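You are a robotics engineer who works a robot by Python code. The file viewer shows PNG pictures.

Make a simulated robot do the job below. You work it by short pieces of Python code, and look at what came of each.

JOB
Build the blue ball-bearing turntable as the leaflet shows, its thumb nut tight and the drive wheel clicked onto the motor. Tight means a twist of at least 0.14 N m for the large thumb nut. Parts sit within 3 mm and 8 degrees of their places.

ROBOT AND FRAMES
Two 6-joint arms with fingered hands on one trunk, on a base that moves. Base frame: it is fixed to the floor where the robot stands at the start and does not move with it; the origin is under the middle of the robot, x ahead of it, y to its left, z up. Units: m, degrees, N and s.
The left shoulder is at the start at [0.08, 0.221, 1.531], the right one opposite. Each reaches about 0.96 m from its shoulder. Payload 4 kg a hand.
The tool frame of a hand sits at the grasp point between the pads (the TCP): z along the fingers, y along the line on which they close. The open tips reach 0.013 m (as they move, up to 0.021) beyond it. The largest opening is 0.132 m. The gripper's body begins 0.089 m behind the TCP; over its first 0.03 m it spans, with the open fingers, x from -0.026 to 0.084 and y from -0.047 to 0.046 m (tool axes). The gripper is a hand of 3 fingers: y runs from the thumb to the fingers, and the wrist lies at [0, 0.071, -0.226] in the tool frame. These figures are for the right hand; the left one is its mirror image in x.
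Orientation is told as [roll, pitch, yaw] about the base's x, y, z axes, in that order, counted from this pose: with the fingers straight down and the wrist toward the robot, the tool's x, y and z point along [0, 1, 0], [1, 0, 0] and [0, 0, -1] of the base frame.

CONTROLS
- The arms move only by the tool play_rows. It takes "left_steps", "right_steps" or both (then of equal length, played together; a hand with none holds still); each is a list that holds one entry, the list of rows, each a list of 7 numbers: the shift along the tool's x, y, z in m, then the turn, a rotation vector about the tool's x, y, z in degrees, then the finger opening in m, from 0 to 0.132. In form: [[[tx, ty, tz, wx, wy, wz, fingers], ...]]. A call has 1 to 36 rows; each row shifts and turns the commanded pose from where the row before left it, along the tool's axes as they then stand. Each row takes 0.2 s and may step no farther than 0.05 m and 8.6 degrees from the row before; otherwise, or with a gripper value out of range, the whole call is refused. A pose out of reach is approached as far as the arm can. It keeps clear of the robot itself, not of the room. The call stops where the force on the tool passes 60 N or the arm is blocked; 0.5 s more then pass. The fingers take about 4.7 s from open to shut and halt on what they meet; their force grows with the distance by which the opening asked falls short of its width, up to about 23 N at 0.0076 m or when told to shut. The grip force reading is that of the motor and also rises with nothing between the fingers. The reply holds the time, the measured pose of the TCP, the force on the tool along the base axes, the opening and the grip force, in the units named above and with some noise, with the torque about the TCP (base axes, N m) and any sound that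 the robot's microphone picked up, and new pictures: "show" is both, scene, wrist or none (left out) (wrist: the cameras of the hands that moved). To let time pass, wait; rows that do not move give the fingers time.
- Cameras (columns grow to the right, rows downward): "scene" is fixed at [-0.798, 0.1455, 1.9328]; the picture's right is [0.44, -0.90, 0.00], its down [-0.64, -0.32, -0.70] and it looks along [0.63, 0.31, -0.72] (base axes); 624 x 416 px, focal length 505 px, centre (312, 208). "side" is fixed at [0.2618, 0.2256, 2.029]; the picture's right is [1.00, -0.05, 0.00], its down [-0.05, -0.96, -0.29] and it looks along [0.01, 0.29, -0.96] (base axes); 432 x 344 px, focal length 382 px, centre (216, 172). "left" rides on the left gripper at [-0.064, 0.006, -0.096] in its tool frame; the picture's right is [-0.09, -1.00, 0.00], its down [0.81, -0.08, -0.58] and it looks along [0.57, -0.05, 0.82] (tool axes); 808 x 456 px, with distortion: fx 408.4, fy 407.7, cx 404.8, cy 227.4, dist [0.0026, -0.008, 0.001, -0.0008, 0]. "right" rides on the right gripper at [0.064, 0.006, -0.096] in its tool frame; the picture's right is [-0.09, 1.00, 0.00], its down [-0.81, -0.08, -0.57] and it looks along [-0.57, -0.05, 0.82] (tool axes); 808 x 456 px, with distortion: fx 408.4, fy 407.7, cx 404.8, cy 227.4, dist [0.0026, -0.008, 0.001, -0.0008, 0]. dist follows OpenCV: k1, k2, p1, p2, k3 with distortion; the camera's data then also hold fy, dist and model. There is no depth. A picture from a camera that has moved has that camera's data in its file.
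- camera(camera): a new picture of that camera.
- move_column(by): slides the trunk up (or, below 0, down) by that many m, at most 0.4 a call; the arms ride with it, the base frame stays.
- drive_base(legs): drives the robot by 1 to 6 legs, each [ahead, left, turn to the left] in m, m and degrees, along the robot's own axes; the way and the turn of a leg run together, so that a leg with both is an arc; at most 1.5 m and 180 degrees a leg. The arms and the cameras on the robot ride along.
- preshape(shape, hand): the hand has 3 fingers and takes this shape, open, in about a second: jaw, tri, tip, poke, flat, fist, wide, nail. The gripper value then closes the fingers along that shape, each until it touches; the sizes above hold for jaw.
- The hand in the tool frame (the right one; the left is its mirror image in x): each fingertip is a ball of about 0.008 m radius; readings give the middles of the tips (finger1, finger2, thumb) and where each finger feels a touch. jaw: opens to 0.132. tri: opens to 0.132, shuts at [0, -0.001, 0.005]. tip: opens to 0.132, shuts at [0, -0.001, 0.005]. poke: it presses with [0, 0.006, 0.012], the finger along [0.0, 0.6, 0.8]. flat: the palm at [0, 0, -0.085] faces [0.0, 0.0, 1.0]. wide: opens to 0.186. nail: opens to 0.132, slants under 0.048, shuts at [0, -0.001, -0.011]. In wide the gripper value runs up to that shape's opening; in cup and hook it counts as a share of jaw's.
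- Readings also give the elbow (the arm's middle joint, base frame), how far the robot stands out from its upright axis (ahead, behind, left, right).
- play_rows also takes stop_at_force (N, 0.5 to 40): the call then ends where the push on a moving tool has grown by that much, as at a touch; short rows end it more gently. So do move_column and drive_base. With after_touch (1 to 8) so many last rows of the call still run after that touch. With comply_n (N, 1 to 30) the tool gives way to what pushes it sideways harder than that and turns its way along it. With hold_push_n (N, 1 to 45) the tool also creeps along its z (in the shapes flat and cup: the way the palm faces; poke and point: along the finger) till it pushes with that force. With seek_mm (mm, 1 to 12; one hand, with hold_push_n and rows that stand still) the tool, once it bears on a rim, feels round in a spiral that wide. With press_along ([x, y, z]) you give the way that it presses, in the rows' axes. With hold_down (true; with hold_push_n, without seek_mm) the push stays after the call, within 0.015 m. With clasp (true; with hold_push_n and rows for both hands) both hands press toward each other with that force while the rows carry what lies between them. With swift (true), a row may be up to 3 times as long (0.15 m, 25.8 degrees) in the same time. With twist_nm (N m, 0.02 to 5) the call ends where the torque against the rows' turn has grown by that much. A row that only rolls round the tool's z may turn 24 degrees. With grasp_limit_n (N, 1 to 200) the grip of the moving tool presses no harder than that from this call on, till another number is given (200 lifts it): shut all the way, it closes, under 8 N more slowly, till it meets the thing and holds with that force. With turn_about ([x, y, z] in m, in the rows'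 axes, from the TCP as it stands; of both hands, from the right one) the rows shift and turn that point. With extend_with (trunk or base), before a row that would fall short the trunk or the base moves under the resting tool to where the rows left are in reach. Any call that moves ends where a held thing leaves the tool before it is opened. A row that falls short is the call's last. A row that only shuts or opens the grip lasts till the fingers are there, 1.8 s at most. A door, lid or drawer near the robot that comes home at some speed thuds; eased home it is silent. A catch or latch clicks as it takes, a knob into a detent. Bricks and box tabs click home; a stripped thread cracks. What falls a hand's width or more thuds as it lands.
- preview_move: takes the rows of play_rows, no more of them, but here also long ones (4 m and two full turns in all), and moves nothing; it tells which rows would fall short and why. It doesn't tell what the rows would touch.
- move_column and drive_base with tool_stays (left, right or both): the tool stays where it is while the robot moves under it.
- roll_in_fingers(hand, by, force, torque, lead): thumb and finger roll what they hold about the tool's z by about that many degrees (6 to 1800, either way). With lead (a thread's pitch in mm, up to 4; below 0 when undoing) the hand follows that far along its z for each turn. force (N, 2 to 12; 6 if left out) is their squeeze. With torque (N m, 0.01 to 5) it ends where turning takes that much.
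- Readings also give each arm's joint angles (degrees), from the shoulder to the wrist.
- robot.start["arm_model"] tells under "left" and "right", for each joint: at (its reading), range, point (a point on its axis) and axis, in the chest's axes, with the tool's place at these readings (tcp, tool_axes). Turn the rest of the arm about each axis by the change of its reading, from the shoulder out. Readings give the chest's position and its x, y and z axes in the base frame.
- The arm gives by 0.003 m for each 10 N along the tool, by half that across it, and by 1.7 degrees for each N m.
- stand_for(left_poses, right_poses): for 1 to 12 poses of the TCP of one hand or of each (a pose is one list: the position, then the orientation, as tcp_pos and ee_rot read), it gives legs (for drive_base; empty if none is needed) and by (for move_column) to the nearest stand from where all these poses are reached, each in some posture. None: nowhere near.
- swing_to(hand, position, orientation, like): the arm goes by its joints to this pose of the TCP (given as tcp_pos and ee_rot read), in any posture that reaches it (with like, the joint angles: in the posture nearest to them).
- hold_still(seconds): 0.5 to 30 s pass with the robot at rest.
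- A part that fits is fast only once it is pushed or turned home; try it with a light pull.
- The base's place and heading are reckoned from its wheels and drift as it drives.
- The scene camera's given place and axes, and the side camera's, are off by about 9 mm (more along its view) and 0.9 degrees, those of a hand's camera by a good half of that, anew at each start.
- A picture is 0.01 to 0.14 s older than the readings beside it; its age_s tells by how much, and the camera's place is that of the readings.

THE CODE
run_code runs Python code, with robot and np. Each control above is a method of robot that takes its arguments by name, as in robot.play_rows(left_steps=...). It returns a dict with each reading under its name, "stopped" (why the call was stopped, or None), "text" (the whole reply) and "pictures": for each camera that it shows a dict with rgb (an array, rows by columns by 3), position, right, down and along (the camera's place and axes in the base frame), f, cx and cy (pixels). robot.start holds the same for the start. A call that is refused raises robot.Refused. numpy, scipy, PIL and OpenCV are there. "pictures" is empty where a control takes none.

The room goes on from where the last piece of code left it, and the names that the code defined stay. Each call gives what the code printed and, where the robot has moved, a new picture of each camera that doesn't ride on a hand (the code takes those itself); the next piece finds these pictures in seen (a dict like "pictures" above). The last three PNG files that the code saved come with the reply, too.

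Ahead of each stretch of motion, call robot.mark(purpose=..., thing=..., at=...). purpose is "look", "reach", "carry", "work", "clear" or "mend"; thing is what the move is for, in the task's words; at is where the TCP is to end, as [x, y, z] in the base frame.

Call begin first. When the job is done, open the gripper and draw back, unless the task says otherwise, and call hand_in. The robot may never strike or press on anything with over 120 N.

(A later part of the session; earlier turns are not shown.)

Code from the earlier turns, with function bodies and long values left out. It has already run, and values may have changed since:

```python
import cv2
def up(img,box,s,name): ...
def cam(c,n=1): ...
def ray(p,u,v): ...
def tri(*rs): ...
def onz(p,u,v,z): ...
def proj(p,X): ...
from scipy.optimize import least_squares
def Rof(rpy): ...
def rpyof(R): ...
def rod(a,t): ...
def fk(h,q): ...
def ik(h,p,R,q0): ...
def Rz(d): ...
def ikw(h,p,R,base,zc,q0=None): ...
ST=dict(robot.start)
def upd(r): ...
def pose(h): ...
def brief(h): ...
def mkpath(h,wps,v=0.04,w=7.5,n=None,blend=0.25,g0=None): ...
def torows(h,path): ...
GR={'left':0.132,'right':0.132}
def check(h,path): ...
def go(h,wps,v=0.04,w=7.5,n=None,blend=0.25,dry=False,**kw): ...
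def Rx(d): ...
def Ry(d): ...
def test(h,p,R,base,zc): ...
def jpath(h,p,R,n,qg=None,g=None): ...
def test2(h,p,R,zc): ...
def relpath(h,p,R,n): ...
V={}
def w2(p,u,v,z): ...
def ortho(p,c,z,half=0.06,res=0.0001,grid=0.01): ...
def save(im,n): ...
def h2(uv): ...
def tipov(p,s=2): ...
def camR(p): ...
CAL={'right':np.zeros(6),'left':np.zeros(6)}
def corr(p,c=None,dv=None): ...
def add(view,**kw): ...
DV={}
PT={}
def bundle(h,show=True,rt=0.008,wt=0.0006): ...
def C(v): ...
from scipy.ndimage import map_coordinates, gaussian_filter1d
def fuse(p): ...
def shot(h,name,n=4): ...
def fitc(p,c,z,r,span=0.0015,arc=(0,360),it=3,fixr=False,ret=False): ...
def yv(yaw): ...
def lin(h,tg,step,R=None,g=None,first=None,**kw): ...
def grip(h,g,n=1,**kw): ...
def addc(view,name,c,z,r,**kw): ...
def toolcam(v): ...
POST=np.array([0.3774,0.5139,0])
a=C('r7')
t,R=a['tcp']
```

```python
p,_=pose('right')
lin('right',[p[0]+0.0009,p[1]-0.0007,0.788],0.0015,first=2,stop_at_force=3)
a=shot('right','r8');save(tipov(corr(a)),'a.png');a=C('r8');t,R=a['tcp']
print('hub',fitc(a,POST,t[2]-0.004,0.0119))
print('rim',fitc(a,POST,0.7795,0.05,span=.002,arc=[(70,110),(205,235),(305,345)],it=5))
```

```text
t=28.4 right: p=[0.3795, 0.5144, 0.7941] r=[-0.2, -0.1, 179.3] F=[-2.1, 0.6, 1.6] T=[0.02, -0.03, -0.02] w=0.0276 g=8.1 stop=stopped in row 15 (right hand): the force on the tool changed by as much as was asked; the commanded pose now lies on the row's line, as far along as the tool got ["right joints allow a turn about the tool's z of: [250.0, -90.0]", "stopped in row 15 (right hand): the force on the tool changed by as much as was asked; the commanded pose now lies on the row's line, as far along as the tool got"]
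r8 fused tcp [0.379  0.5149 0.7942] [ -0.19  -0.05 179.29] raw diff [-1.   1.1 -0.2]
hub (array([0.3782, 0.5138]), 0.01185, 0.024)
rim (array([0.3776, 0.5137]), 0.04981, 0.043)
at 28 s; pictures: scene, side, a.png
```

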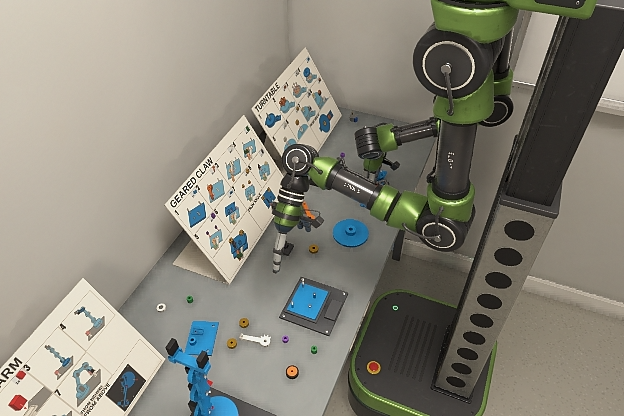

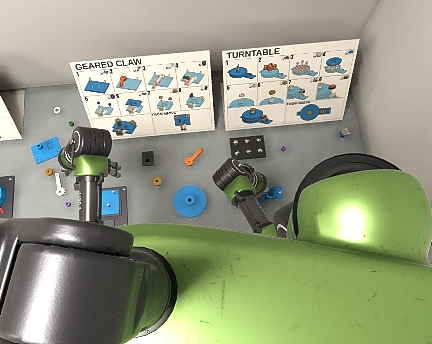

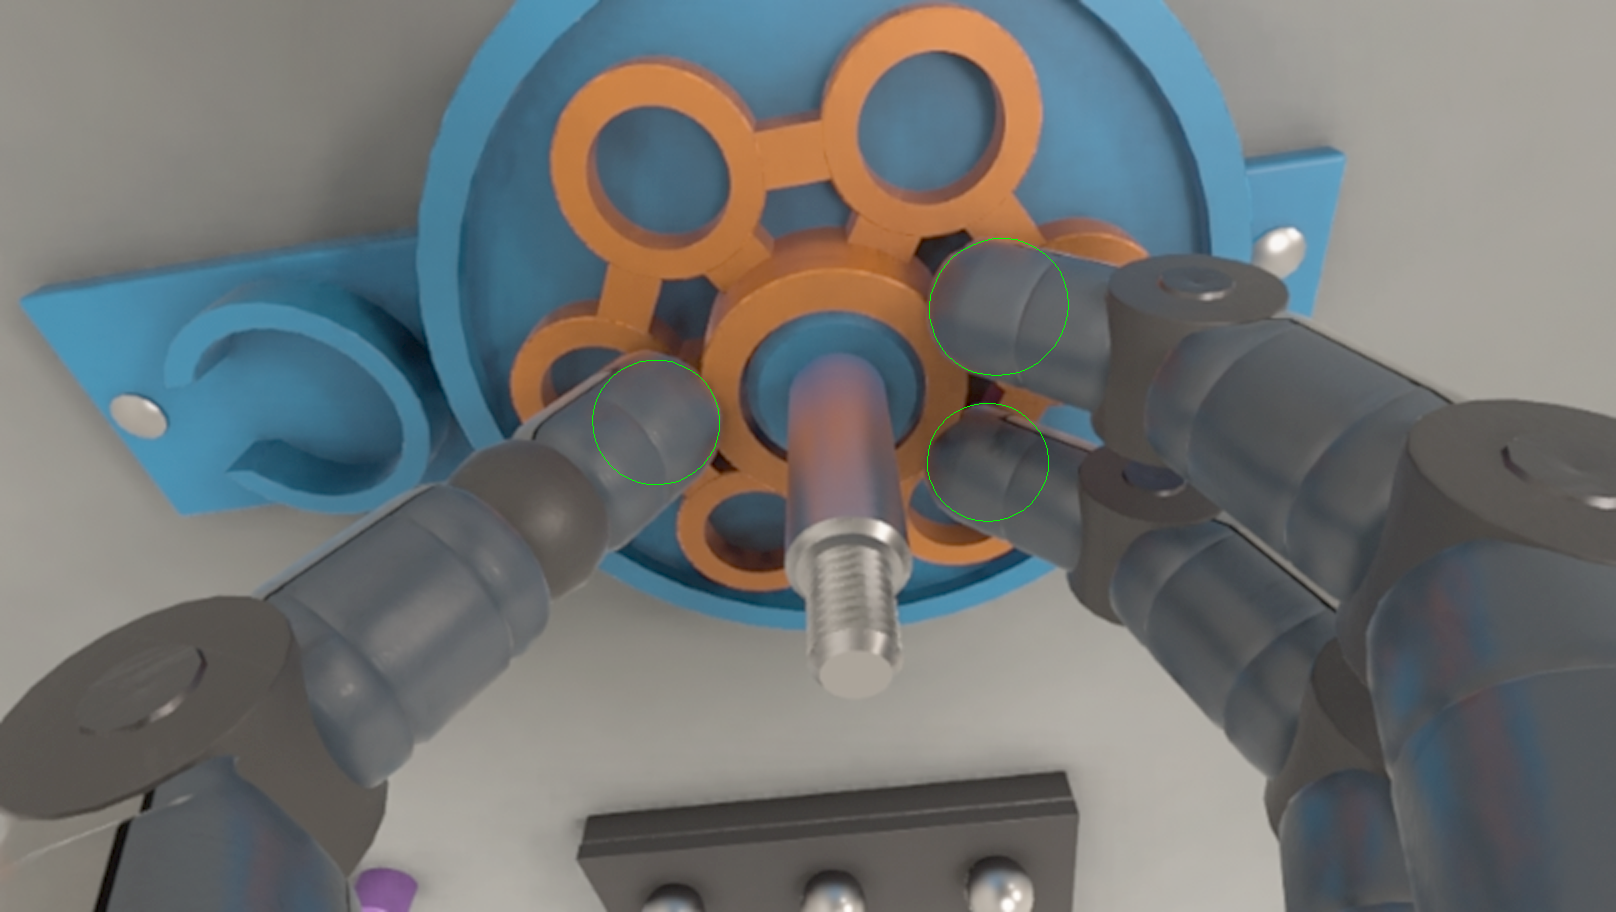

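```python
robot.mark(purpose='clear',thing='orange ball cage',at=[0.382,0.53,0.868])
grip('right',0.04)
p,_=pose('right')
go('right',[(p+[-0.0005,0,0.02],None,None,0.012),((0.381,0.522,0.868),Rof([0,0,195]),None)],v=0.025)
robot.mark(purpose='reach',thing='steel ball 1',at=[0.431,0.667,0.786])
r=upd(robot.preshape(shape='tip',hand='right'));GR['right']=0.132;brief('right');print(ST['right_fingertips'])
a=shot('right','r9');save(tipov(corr(a)),'a.png')
```

```text
t=30.1 right: p=[0.3795, 0.5142, 0.7957] r=[-0.2, -0.2, 179.3] F=[0.5, -0.8, 3.3] T=[0.01, 0.06, 0.04] w=0.0412 g=0.1 stop=None ["right joints allow a turn about the tool's z of: [250.0, -90.0]"]
[[0.0121, 0.0289, 0.0051], [-0.0125, 0.0298, 0.0063], [-0.0001, -0.0282, 0.0035]] {'right_touch': [[0.0119, 0.0295, 0.0149], [-0.0076, 0.0306, 0.015], None]}
right rows 6 min margin 20.7 [-22. -17.   0.  94. -36. -94. -64.] err 0.0 end [-22. -20.   0. 104. -39. -92. -79.]
t=31.9 right: p=[0.3826, 0.5223, 0.8662] r=[0.0, 0.3, -165.0] F=[-0.6, 0.9, 0.3] T=[0.01, 0.02, -0.01] w=0.0401 g=0.0 stop=None ["right joints allow a turn about the tool's z of: [40.0, -70.0]"]
t=32.8 right: p=[0.3825, 0.5223, 0.8662] r=[-0.1, 0.3, -165.1] F=[-0.7, 0.5, -0.1] T=[0.01, -0.02, 0.03] w=0.131 g=0.0 stop=None []
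[[0.012, 0.0712, 0.0062], [-0.0116, 0.072, 0.0056], [-0.0004, -0.0736, 0.005]]
r9 fused tcp [0.3822 0.5225 0.867 ] [  -0.03    0.23 -165.07] raw diff [-0.6  0.4 -1.7]
at 33 s; pictures: scene, side, a.png
```

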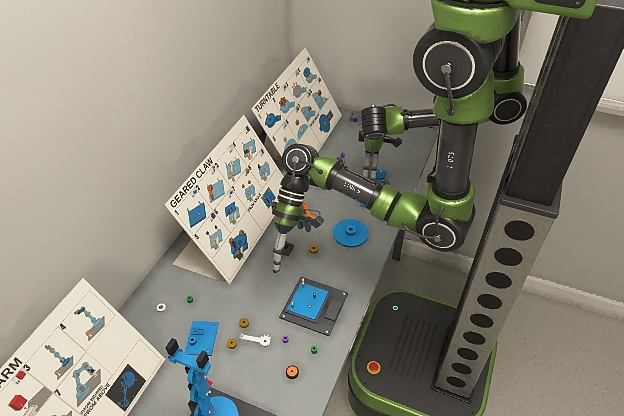

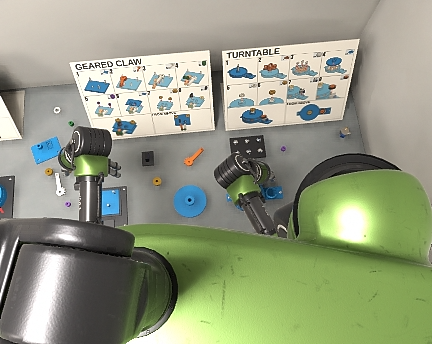

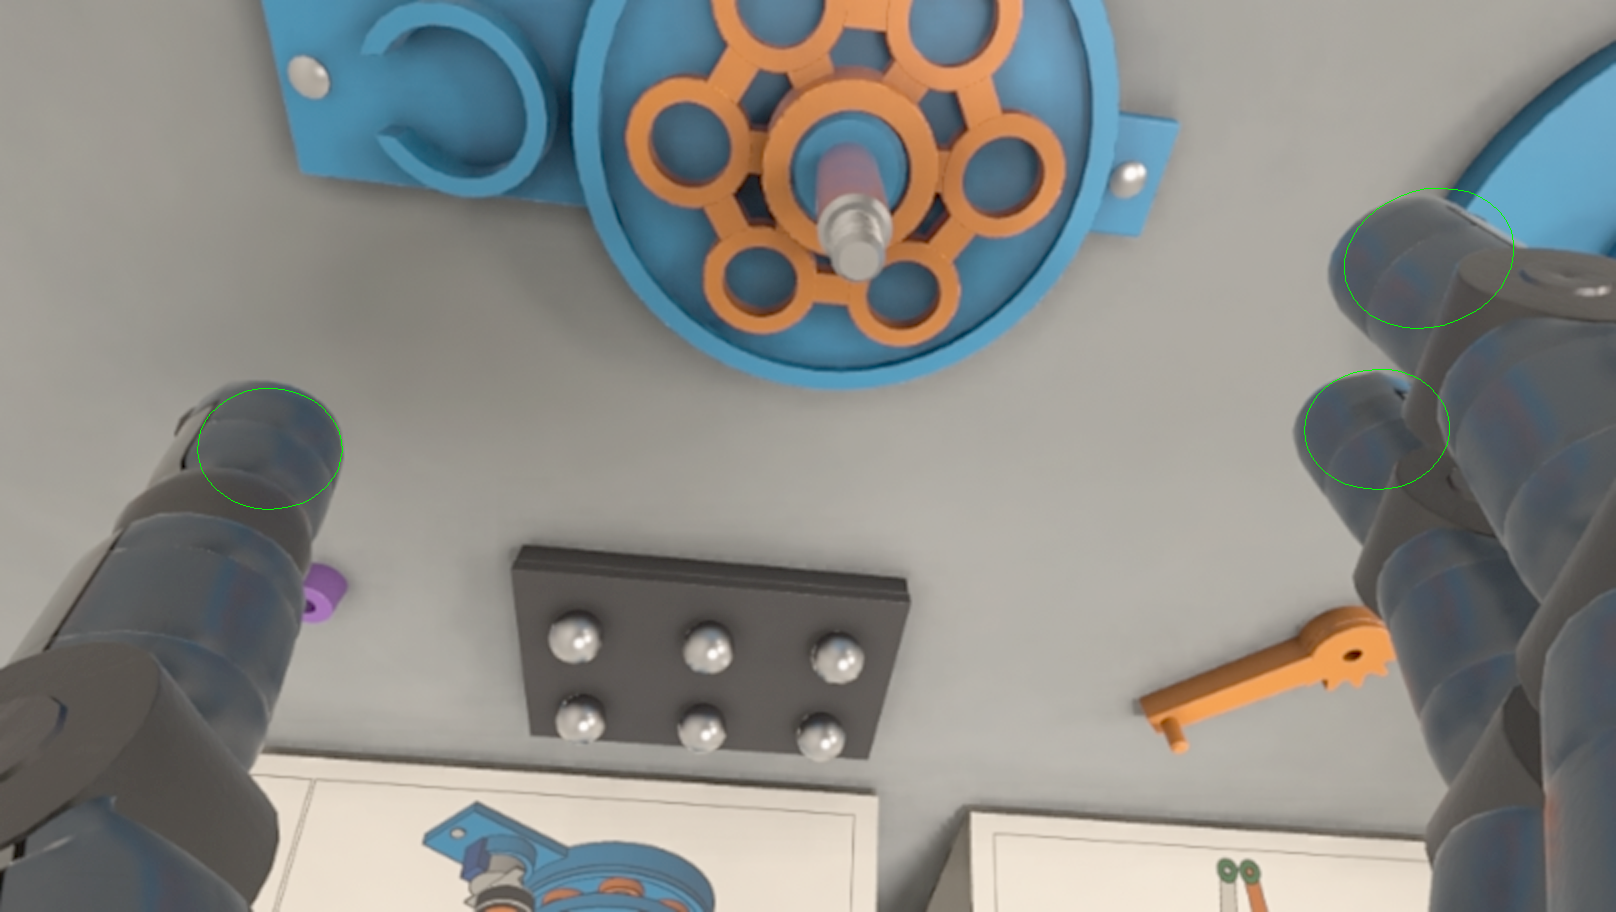

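```python
add('r9',tray=(531,735),tray2=(868,759),mid=(315,780),bFR=(575,637),bFM=(707,647),bFL=(838,658),bBR=(580,719),bBM=(701,728),bBL=(821,737),leafin2=(856,816),leaf2=(878,797),cB=(1138,236),screwR=(309,77),screwL=(1127,179),tray3=(511,569),tray4=(910,603),cC=(1180,122))
add('r6',screwL=(1111,128),tray3=(627,630),tray4=(1009,587),cC=(1152,58))
add('r7',screwL=(1216,209),screwR=(195,360),tray3=(587,791),tray4=(1054,744),bFR=(675,850),bFM=(826,836),bFL=(981,822),purple=(392,857),cA=(94,252),cC=(1276,117))
add('r8',screwR=(139,416),tray3=(577,858),tray4=(1079,813),cA=(20,300),cC=(1347,152))
for v in('r5','r7','r8','r9'): print(addc(v,'top',POST,0.835,0.003,span=0.0009))
bundle('right')
a=C('r9')
for an in(3,63,123,183): 
    f=fitc(a,POST+0.032*yv(an),0.7815,0.0083);print(an,f,np.degrees(np.arctan2(*(f[0]-POST[:2])[::-1])))
print('hub',fitc(a,POST,0.7895,0.017,arc=(130,410)));print('rim',fitc(a,POST,0.7795,0.05,arc=(-20,210)))
B=PT['right','bFR']
go('right',[((B[0],B[1]-0.01,0.85),Rof([0,0,220]),0.03),((B[0],B[1],0.825),Rof([0,0,225]),0.03)],v=0.012)
a=shot('right','r10');save(tipov(corr(a)),'a.png');print(ST['right_fingertips'])
```

```text
(array([0.3782, 0.5138]), 0.00303, 0.037)
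(array([0.3777, 0.5134]), 0.00304, 0.044)
(array([0.3776, 0.513 ]), 0.00294, 0.007)
(array([0.3784, 0.513 ]), 0.00376, 0.099)
cal mm [-3.2593  1.343  15.1567] deg [-0.0895  0.4705  0.1273] sd [0.4661 0.4539 0.3638] [0.2319 0.2003 0.1069]
rms [0.4, 0.56, 0.43]
r0 [ 0.3 -0.2 -0.2] [-0.02 -0.12  0.01]
r1 [-0.1 -0.1 -0.2] [-0.04 -0.02  0.05]
r2 [ 0.3  0.2 -0. ] [ 0.02 -0.03 -0.  ]
r3 [-0.2 -0.2  0. ] [-0.02  0.02  0.  ]
r5 [-0.2  0.1 -0.1] [ 0.05 -0.02  0.04]
r6 [0.3 0.  0.4] [-0.    0.02  0.  ]
r7 [-0.  -0.2 -0.1] [ 0.07 -0.   -0.03]
r8 [0.1 0.1 0. ] [0.03 0.01 0.02]
r9 [-0.4  0.3  0.1] [-0.08  0.04 -0.02]
shaft [0.7376 0.7311 0.7924]
purple [0.5142 0.6741 0.7729]
leaf [0.7361 0.7742 0.7666]
leafin [0.7273 0.7782 0.7725]
tray [0.4472 0.7273 0.7735]
mid [0.5261 0.7669 0.7738]
bFR [0.4308 0.6664 0.7805]
bBR [0.4288 0.707  0.7801]
bBM [0.3887 0.7043 0.7808]
leafin2 [0.3254 0.7568 0.7745]
bFM [0.3908 0.6644 0.7806]
bFL [0.3505 0.6622 0.781 ]
bBL [0.3489 0.7017 0.7813]
leaf2 [0.3169 0.7534 0.768 ]
tray2 [0.3277 0.7213 0.774 ]
hub [0.694  0.5296 0.7761]
pk-41.5 [0.718  0.5086 0.7676]
pk-101.5 [0.6878 0.4983 0.7677]
pk78.5 [0.7002 0.561  0.7676]
cA [0.496  0.499  0.7664]
cB [0.3054 0.5231 0.7667]
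screwR [0.4893 0.5196 0.7673]
screwL [0.3139 0.5107 0.768 ]
tray3 [0.4512 0.6482 0.7731]
tray4 [0.3317 0.6419 0.7735]
cC [0.3063 0.4978 0.7658]
top [0.3779 0.5136 0.8345]
3 (array([0.4092, 0.5164]), 0.00837, 0.045) 4.446184528396893
63 (array([0.3913, 0.543 ]), 0.00837, 0.045) 64.51101948564651
123 (array([0.3592, 0.5408]), 0.00837, 0.045) 124.03611735291423
183 (array([0.3451, 0.5119]), 0.00839, 0.042) -176.5087620463258
hub (array([0.3771, 0.5142]), 0.01719, 0.047)
rim (array([0.3778, 0.5141]), 0.05004, 0.052)
right rows 16 min margin 24.6 [-21. -20.   0. 103. -40. -90. -80.] err 0.0 end [  -3.   -5.    0.   83.  -37.  -57. -115.]
t=36.6 right: p=[0.4293, 0.6656, 0.8232] r=[0.0, -0.5, -135.0] F=[0.1, 0.5, 0.3] T=[-0.02, 0.04, 0.0] w=0.0303 g=0.0 stop=None ["right joints allow a turn about the tool's z of: [310.0, -30.0]"]
r10 fused tcp [0.4285 0.6662 0.8225] [  -0.02   -0.47 -135.01] raw diff [-2.1  0.3  1.5]
[[0.0125, 0.0232, 0.0052], [-0.011, 0.0227, 0.005], [-0.0003, -0.0242, 0.0044]]
at 37 s; pictures: scene, side, a.png
```

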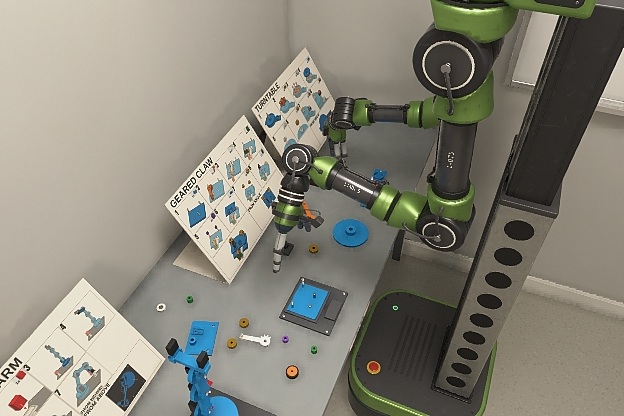

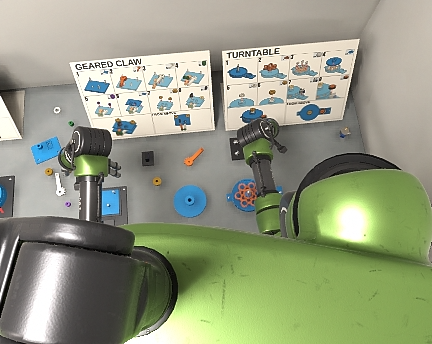

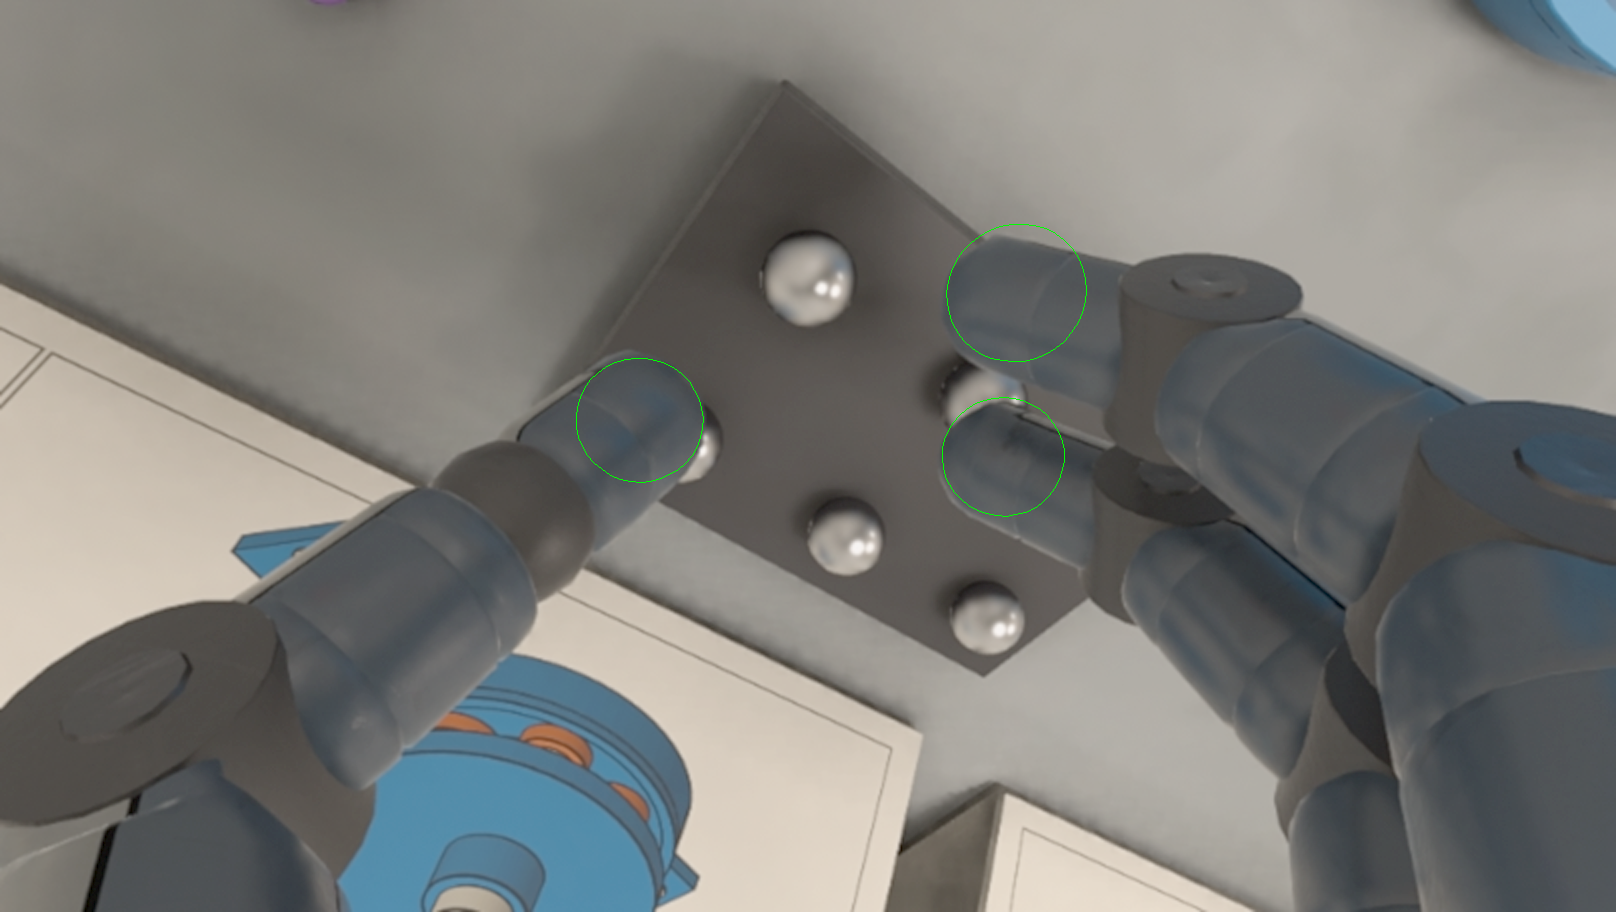

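```python
add('r10',bFR=(808,278),bBM=(846,536),bBL=(987,617),tray2=(984,677),tray3=(783,85),leaf2=(923,736),leafin2=(892,748),mid=(49,350))
bundle('right',False);print(CAL['right'][:3]*1e3,np.degrees(CAL['right'][3:]),DV['r10'])
for k in('bFR','bFM','bFL','bBR','bBM','bBL','top'):print(k,PT['right',k])
a=C('r10');B=PT['right','bFR'];o,d=ray(a,*h2((761,279)));o,d2=ray(a,*h2((855,279)));print('dia',np.linalg.norm(np.cross(B-o,d))+np.linalg.norm(np.cross(B-o,d2)))
CG=np.array([0.3772,0.5141,0])
for al,yaw,t in[(4,265,0),(4,280,-6),(4,286,-8),(64,140,0),(124,192,0),(184,250,0),(244,178,0),(304,236,0)]:
    print(al,yaw,t);path=mkpath('right',[(CG+0.032*yv(al)+[0,0,0.85],Ry(t)@Rof([0,0,yaw]),None),(CG+0.032*yv(al)+[0,0,0.797],None,None)]);check('right',path);print(robot.preview_move(right_steps=[torows('right',path)])['text'].split('\n')[0])
tg=np.r_[B[:2],0.7875]-0.0023*yv(225)
go('right',[(tg+[0,0,0.014],Rof([0,0,225]),0.023),(tg,None,None,0.006)],v=0.01);print(tg)
a=shot('right','r11');save(tipov(corr(a)),'a.png')
```

```text
[-2.9616  1.5565 15.1465] [0.0402 0.3355 0.1282] [ 0.0001 -0.0001  0.0001  0.0005 -0.0011 -0.0003]
bFR [0.4309 0.6667 0.7799]
bFM [0.3909 0.6647 0.7798]
bFL [0.3505 0.6627 0.7801]
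bBR [0.4291 0.7074 0.7793]
bBM [0.3888 0.705  0.7797]
bBL [0.3488 0.7029 0.7798]
top [0.3777 0.5137 0.8344]
dia 0.015503348929789443
4 265 0
right rows 9 min margin 5.6 [  -1.  -30.    0.  105.   -9.  -36. -166.] err 0.0 end [  -1.  -28.    0.   97.  -11.  -30. -164.]
every row is in reach
4 280 -6
right rows 11 min margin -13.7 [  -2.  -30.    0.  106.   -2.  -36. -186.] err 0.0 end [  -2.  -28.    0.   96.   -3.  -30. -185.]
right hand would fall short: row 8, 9 (row 8: joint 6 at its end (1 is at the shoulder); short by 0.004 m and 2.0 degrees; another posture of the arm reaches the last pose; with extend_with the robot looks for a place from which the rows are in reach)
4 286 -8
right rows 11 min margin -22.3 [  -3.  -30.    0.  106.    1.  -38. -194.] err 0.0 end [  -3.  -28.    0.   96.    1.  -31. -194.]
right hand would fall short: row 8, 9 (row 8: joint 6 at its end (1 is at the shoulder); short by 0.015 m and 6.0 degrees; another posture of the arm reaches the last pose; with extend_with the robot looks for a place from which the rows are in reach)
64 140 0
right rows 15 min margin 1.5 [ -11.   -8.    0.   90.  -24. -114.  -40.] err 0.0 end [ -11.   -6.    0.   80.  -23. -107.  -36.]
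every row is in reach
124 192 0
right rows 8 min margin 23.4 [-24. -15.   0.  95. -39. -92. -73.] err 0.0 end [-24. -13.   0.  86. -39. -86. -68.]
every row is in reach
184 250 0
right rows 8 min margin 39.1 [ -26.  -27.    0.  104.  -37.  -54. -115.] err 0.0 end [ -27.  -25.    0.   95.  -40.  -49. -109.]
every row is in reach
244 178 0
right rows 9 min margin 13.6 [ -27.  -20.    0.   99.  -34. -101.  -59.] err 0.0 end [-28. -18.   0.  90. -33. -96. -54.]
every row is in reach
304 236 0
right rows 8 min margin 35.0 [ -18.  -31.    0.  106.  -39.  -56. -108.] err 0.0 end [ -19.  -29.    0.   97.  -42.  -52. -102.]
every row is in reach
right rows 6 min margin 57.6 [  -3.   -4.    0.   82.  -37.  -56. -114.] err 0.0 end [  -2.   -2.    0.   74.  -39.  -51. -110.]
t=38.2 right: p=[0.432, 0.6687, 0.7881] r=[0.2, -0.1, -135.1] F=[0.5, 0.3, 0.6] T=[0.03, 0.02, -0.01] w=0.0232 g=0.1 stop=None ["right joints allow a turn about the tool's z of: [310.0, -30.0]"]
[0.4325 0.6683 0.7875]
r11 fused tcp [0.4319 0.6687 0.7877] [   0.2    -0.08 -135.06] raw diff [-0.1  0.1  0.7]
at 38 s; pictures: scene, side, a.png
```

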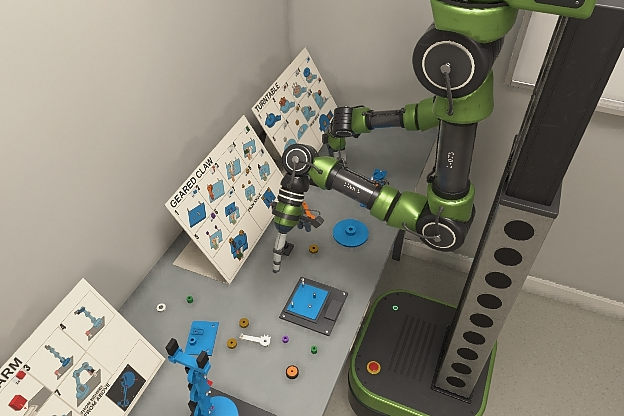

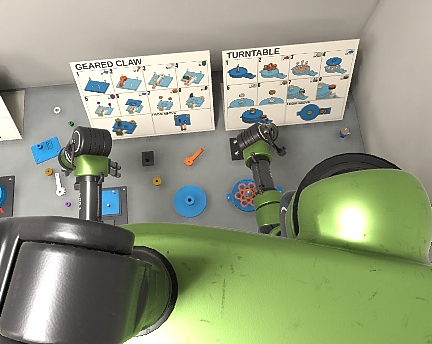

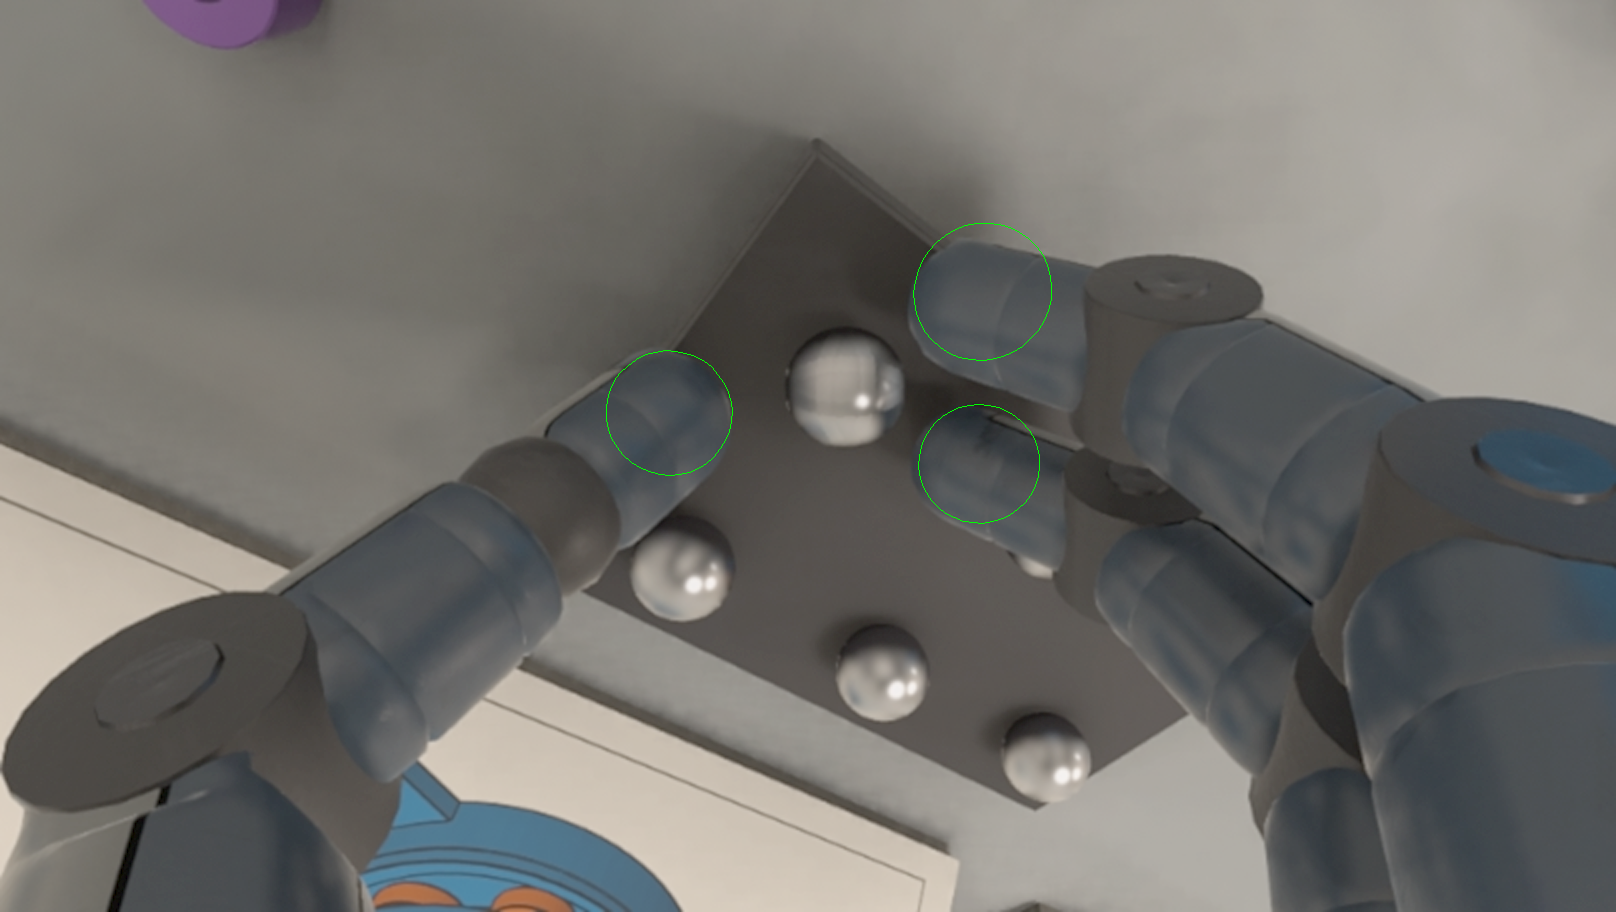

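```python
r=upd(robot.play_rows(right_steps=[[[0,0,0.001,0,0,0,0.0],[0,0,0,0,0,0,0.0]]],grasp_limit_n=5));GR['right']=0.0;brief('right');print(r['right_fingertips'],r.get('right_touch'))
a=shot('right','r12');save(tipov(corr(a)),'a.png')
```

```text
t=39.3 right: p=[0.4326, 0.6698, 0.7864] r=[0.2, -0.1, -135.1] F=[-0.6, 0.1, 1.9] T=[0.01, 0.04, 0.03] w=0.0061 g=4.9 stop=None ["right joints allow a turn about the tool's z of: [310.0, -30.0]"]
[[0.0111, 0.0115, 0.0047], [-0.0123, 0.0124, 0.005], [-0.0001, -0.0122, 0.004]] [[0.0067, 0.0084, 0.0072], [-0.0061, 0.0076, 0.0066], [0.0003, -0.0051, 0.0071]]
r12 fused tcp [0.4323 0.6697 0.7869] [   0.18   -0.05 -135.1 ] raw diff [-0.2  0.6 -1. ]
at 39 s; pictures: scene, side, a.png
```

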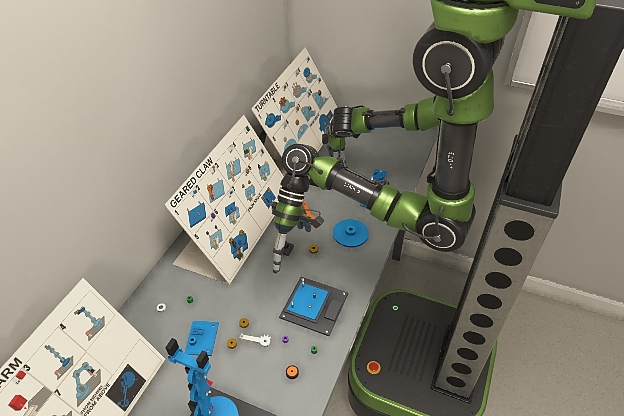

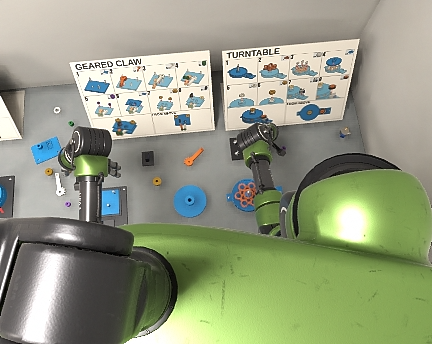

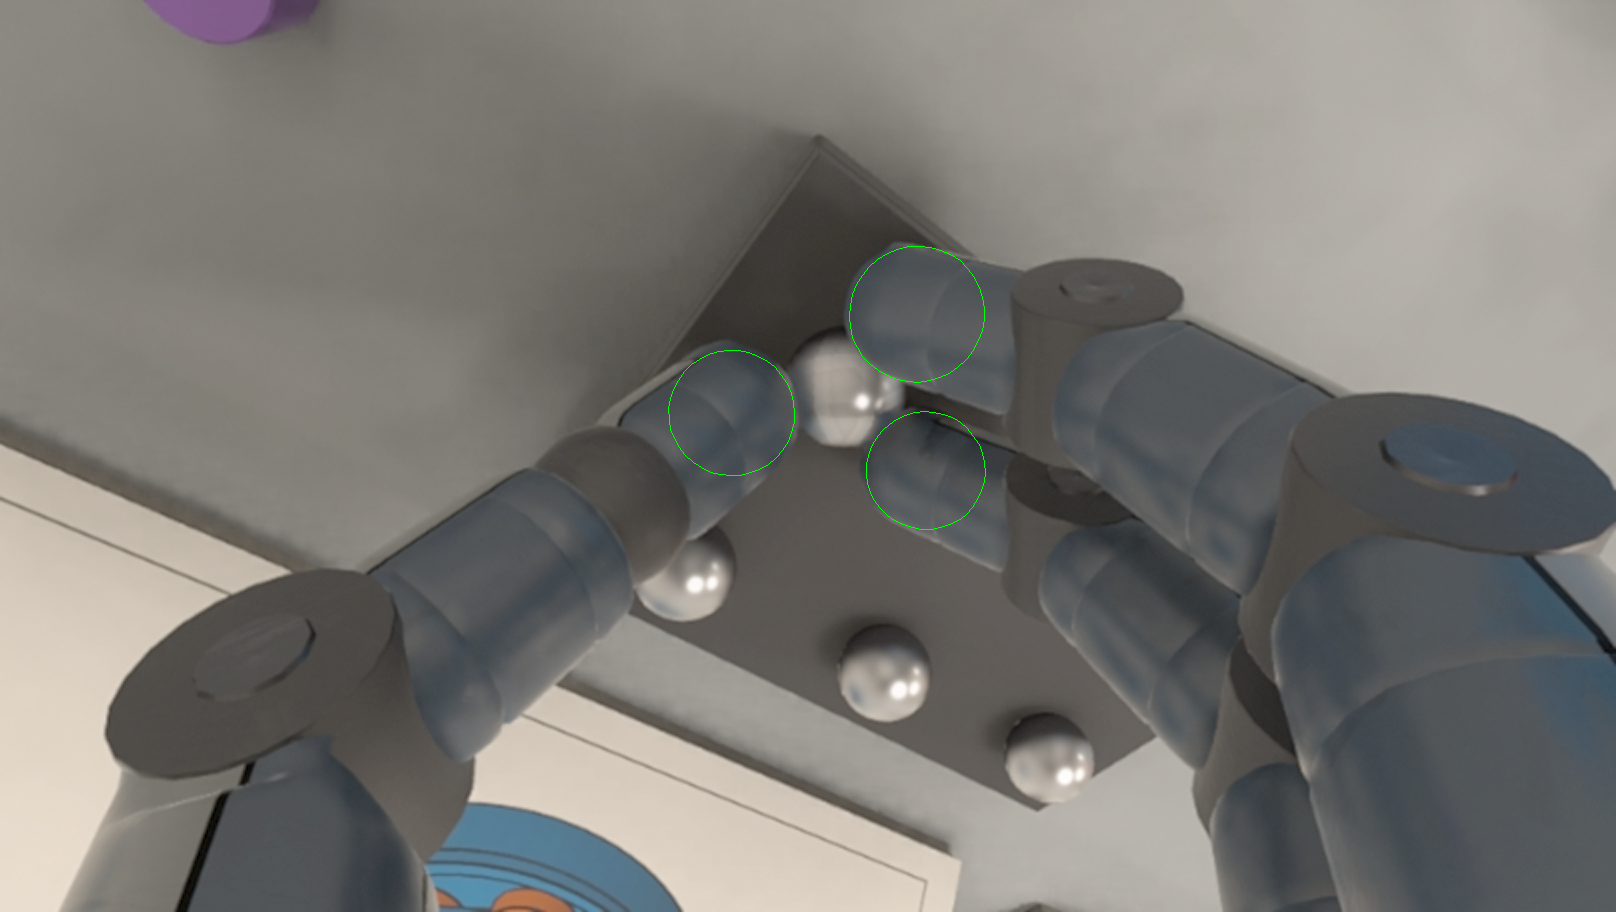

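```python
T=toolcam('r12')
def onx(T,uv,x):
    o,d=ray(T,*h2(uv));X=o+d*(x-o[0])/d[0];return X*[1,-1,-1]
J1=onx(T,(1097,288),0.0215);J2=onx(T,(1448,455),0.023);J3=onx(T,(252,657),0.011);print(J1,J2,J3,onx(T,(1183,296),0.0215),onx(T,(1293,450),0.023))
print('ball',onx(T,(845,388),0))
def handpts(dy=0):
    o=[]
    for sx,sy in((.012,1),(-.012,1),(0,-1)):
        ch=[(0.012+dy,0.005,.008),(J1[1]+dy,J1[2],.0105),(J2[1]+dy*.6,J2[2],.0125),(0.03,-0.09,.014)]
        for a_,b_ in zip(ch[:-1],ch[1:]):
            for u in np.linspace(0,1,6):
                y,z,r_=np.array(a_)*(1-u)+np.array(b_)*u;o.append((sx,sy*y,z,r_))
    return np.array(o)
INB=[]
def clear(path,dy=0,p0=None):
    H=handpts(dy);res={'post':9,'hub':9,'ball':9}
    pp=[(x[0],x[1]) for x in path]
    pp=pp+[((a_[0]*(1-u)+b_[0]*u),a_[1]) for a_,b_ in zip(pp[:-1],pp[1:]) for u in(.33,.66)]
    for p,R in pp:
        X=p+H[:,:3]@R.T;rr=np.linalg.norm(X[:,:2]-CG[:2],axis=1)
        cyl=lambda r_,zt:np.min(np.hypot(np.maximum(rr-r_,0),np.maximum(X[:,2]-zt,0))-H[:,3])
        res['post']=min(res['post'],cyl(.006,.823),cyl(.004,.835));res['hub']=min(res['hub'],cyl(.017,.7897))
        for b_ in INB: res['ball']=min(res['ball'],np.min(np.linalg.norm(X-b_,axis=1)-H[:,3]-.0078))
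    return {k:round(float(v)*1e3,1) for k,v in res.items()}
BH=np.array([0,0.0025,0.0072])
def ptg(al,yaw,z): 
    t=CG+0.032*yv(al)-0.0025*yv(yaw);t[2]=z;return t
for al,yaw in[(4,268),(64,140),(124,192),(184,250),(244,178),(304,236)]:
    print(al,yaw,[(z,clear([(ptg(al,yaw,z),Rof([0,0,yaw]))]),clear([(ptg(al,yaw,z),Rof([0,0,yaw]))],.004)['hub']) for z in(0.7965,0.802)])
p,_=pose('right')
wps=[(p+[0,0,0.012],None,None,0.006),(p+[-0.008,-0.01,0.042],None,None,0.02),((0.345,0.585,0.835),Rof([0,0,250]),None),(ptg(184,250,0.815),None,None,0.02)]
cl=clear(mkpath('right',wps,v=0.03));print(cl)
if cl['post']>4:
    robot.mark(purpose='carry',thing='steel ball 1',at=[float(x) for x in ptg(184,250,0.797)])
    go('right',wps,v=0.03);a=shot('right','r13');save(tipov(corr(a)),'a.png')
```

```text
[ 0.0215  0.0262 -0.0144] [ 0.023   0.0379 -0.0449] [ 0.011  -0.0432 -0.0431] [ 0.0215  0.0328 -0.0176] [ 0.023   0.0296 -0.0432]
ball [0.     0.0024 0.0077]
4 268 [(0.7965, {'post': 6.8, 'hub': -3.8, 'ball': 9000.0}, -2.4), (0.802, {'post': 6.8, 'hub': 0.2, 'ball': 9000.0}, 1.0)]
64 140 [(0.7965, {'post': 11.7, 'hub': 0.9, 'ball': 9000.0}, 3.7), (0.802, {'post': 11.7, 'hub': 3.4, 'ball': 9000.0}, 5.6)]
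124 192 [(0.7965, {'post': 13.8, 'hub': 3.0, 'ball': 9000.0}, 5.5), (0.802, {'post': 13.8, 'hub': 5.1, 'ball': 9000.0}, 7.2)]
184 250 [(0.7965, {'post': 14.4, 'hub': 3.5, 'ball': 9000.0}, 4.9), (0.802, {'post': 14.4, 'hub': 5.5, 'ball': 9000.0}, 6.7)]
244 178 [(0.7965, {'post': 14.4, 'hub': 3.5, 'ball': 9000.0}, 4.9), (0.802, {'post': 14.4, 'hub': 5.5, 'ball': 9000.0}, 6.7)]
304 236 [(0.7965, {'post': 13.8, 'hub': 3.0, 'ball': 9000.0}, 5.5), (0.802, {'post': 13.8, 'hub': 5.1, 'ball': 9000.0}, 7.2)]
{'post': 10.2, 'hub': 15.3, 'ball': 9000.0}
right rows 13 min margin 40.4 [ -26.  -26.    0.   99.  -38.  -51. -112.] err 0.0 end [ -26.  -26.    0.   99.  -38.  -51. -112.]
t=42.4 right: p=[0.3471, 0.5119, 0.8137] r=[-0.2, 0.5, -110.1] F=[1.2, -0.3, 0.6] T=[0.03, -0.01, 0.02] w=0.0065 g=3.3 stop=None ["right joints allow a turn about the tool's z of: [120.0, -30.0]"]
r13 fused tcp [0.347  0.5123 0.8137] [  -0.25    0.48 -110.13] raw diff [-0.3 -0.8  0. ]
at 42 s; pictures: scene, side, a.png
```

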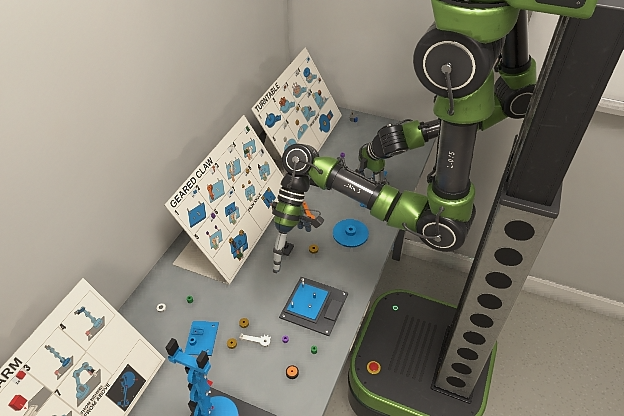

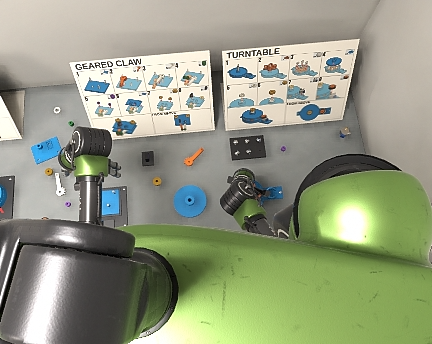

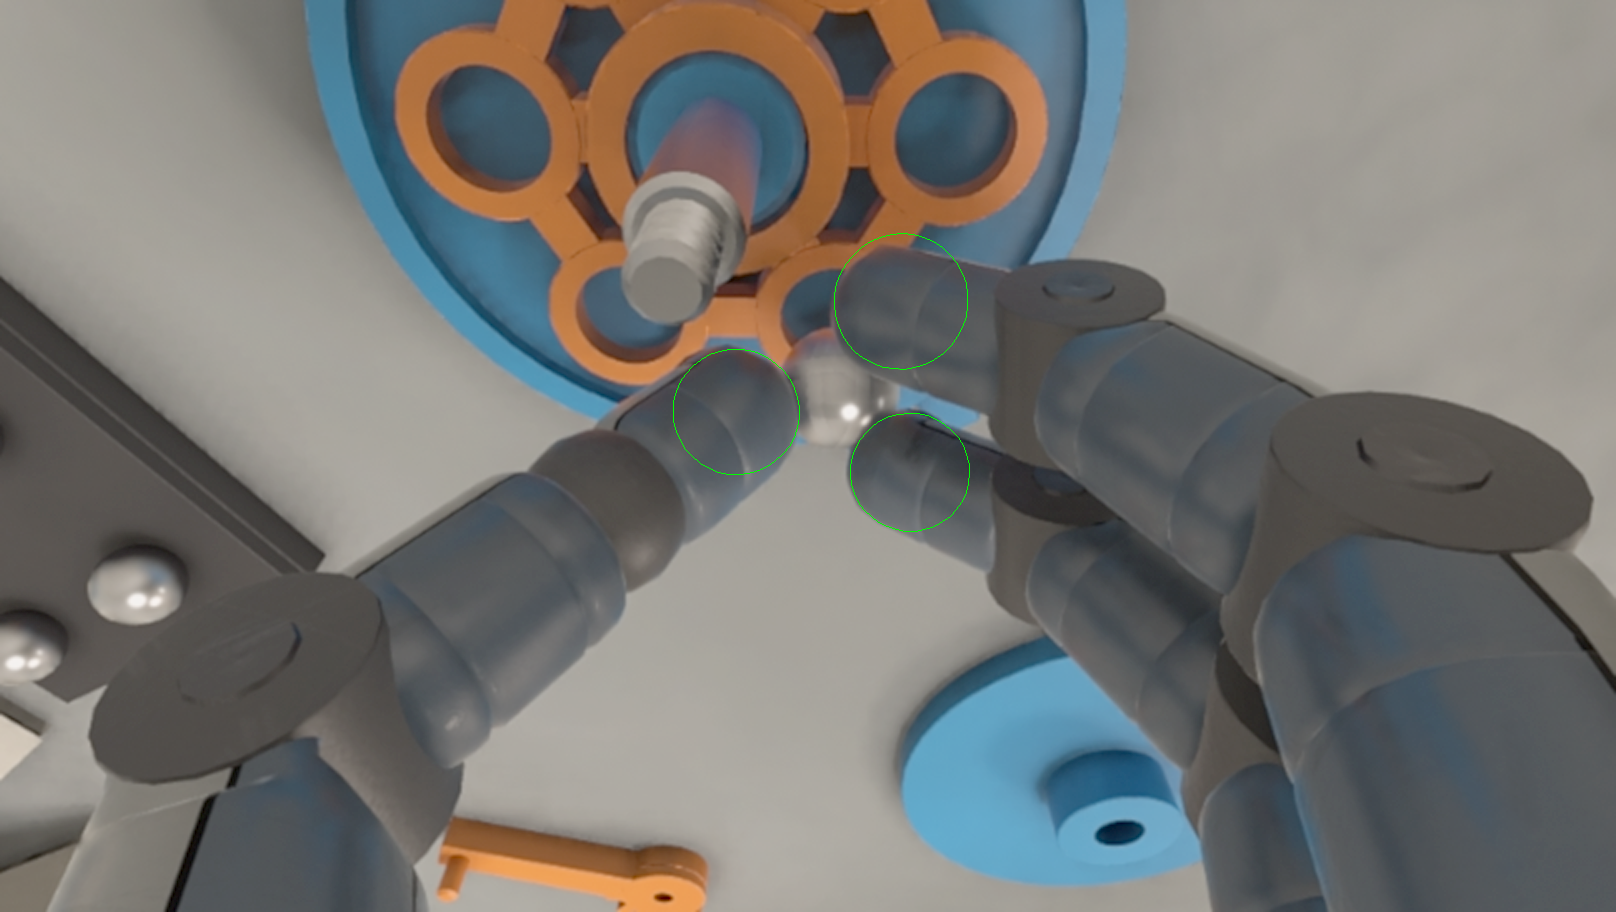

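```python
def visible(p,X,dy=0):
    t,R=p['tcp'];H=handpts(dy);Hw=t+H[:,:3]@R.T;rad=H[:,3]+.001
    zs=np.linspace(.79,.835,12);Hw=np.r_[Hw,np.c_[np.tile(CG[:2],(12,1)),zs]];rad=np.r_[rad,np.full(12,.0068)]
    ex=INB+[t+R@BH];Hw=np.r_[Hw,np.array(ex)];rad=np.r_[rad,np.full(len(ex),.0085)]
    d=X-p['position'];d/=np.linalg.norm(d,axis=1)[:,None]
    ok=(np.linalg.norm(np.cross((Hw-p['position'])[None],d[:,None]),axis=2)>rad).all(1)
    Xh=p['position']+d*((.7897-p['position'][2])/d[:,2])[:,None];ok&=np.linalg.norm(Xh[:,:2]-CG[:2],axis=1)>.018
    uv=proj(p,X);return ok&(uv[:,0]>5)&(uv[:,0]<802)&(uv[:,1]>5)&(uv[:,1]<450)
CA=4.0
def cagefit(v,dy=0,z=0.7818,draw=None):
    p=corr(V[v]);im=p['rgb'].astype(float);m=((im[...,0]-im[...,2])/(im[...,0]+im[...,2]+10)>0.1).astype(np.uint8)
    sd=cv2.distanceTransform(m,cv2.DIST_L2,5)-cv2.distanceTransform(1-m,cv2.DIST_L2,5);sd=cv2.GaussianBlur(sd,(0,0),1)
    def model(x):
        o=[]
        for k in range(6):
            al=x[2]+60*k;c=np.r_[x[:2],z]+.032*yv(al)*x[3]
            for b in range(0,360,10): o.append((c+.0083*x[3]*yv(al+b),-yv(al+b)))
            for b in range(-90,91,10): o.append((c+.0123*x[3]*yv(al+b),yv(al+b)))
        return np.array([a[0] for a in o]),np.array([a[1] for a in o])
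    x0=np.r_[CG[:2],CA,1];X,N=model(x0);d=X-p['position'];ok=visible(p,X,dy)&((d*N).sum(1)>0)
    def f(x):
        uv=proj(p,model(x)[0][ok]);return map_coordinates(sd,[uv[:,1],uv[:,0]],order=1,mode='nearest').astype(float)
    s=least_squares(f,x0,loss='cauchy',f_scale=1.5,x_scale=[.001,.001,1,.01],diff_step=[3e-4,3e-4,3e-2,2e-3])
    o=p['position'];c=o[:2]+(s.x[:2]-o[:2])/s.x[3];zz=o[2]+(z-o[2])/s.x[3]
    print('cage',c,round(zz,4),'ang',round(s.x[2],1),'n',ok.sum(),'med',np.median(abs(s.fun)).round(2));return np.r_[c,zz],s.x[2]
c,an=cagefit('r13');t,R=V['r13']['tcp']
bh=onx(toolcam('r13'),(838,388),0);print(bh)
pk=c+0.032*yv(an+180);tg=pk-R@bh;tg[2]=c[2]+0.015;print(tg,tg-t)
if np.linalg.norm((tg-t)[:2])<0.004:
    go('right',[(tg,None,None)],v=0.006,stop_at_force=4)
    a=shot('right','r14');c,an=cagefit('r14');t,R=a['tcp'];err=c+0.032*yv(an+180)-(t+R@bh);print('err',err);save(tipov(corr(a)),'a.png')
```

```text
cage [0.3765 0.514 ] 0.7816 ang 3.9 n 86 med 0.31
[0.     0.0015 0.0079]
[0.3451 0.5132 0.7966] [-0.0019  0.0009 -0.0171]
right rows 5 min margin 40.4 [ -26.  -26.    0.   98.  -39.  -50. -111.] err 0.0 end [ -27.  -24.    0.   94.  -41.  -49. -109.]
t=43.9 right: p=[0.3462, 0.5143, 0.7986] r=[-0.3, 0.3, -110.1] F=[-0.4, -0.3, -0.9] T=[0.03, -0.04, 0.02] w=0.0065 g=3.3 stop=None ["right joints allow a turn about the tool's z of: [310.0, -20.0]"]
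r14 fused tcp [0.3458 0.5141 0.7983] [  -0.27    0.33 -110.19] raw diff [-0.7  0.8  0.5]
cage [0.3772 0.5144] 0.7823 ang 3.8 n 75 med 0.39
err [ 0.     -0.0005 -0.0081]
at 44 s; pictures: scene, side, a.png
```

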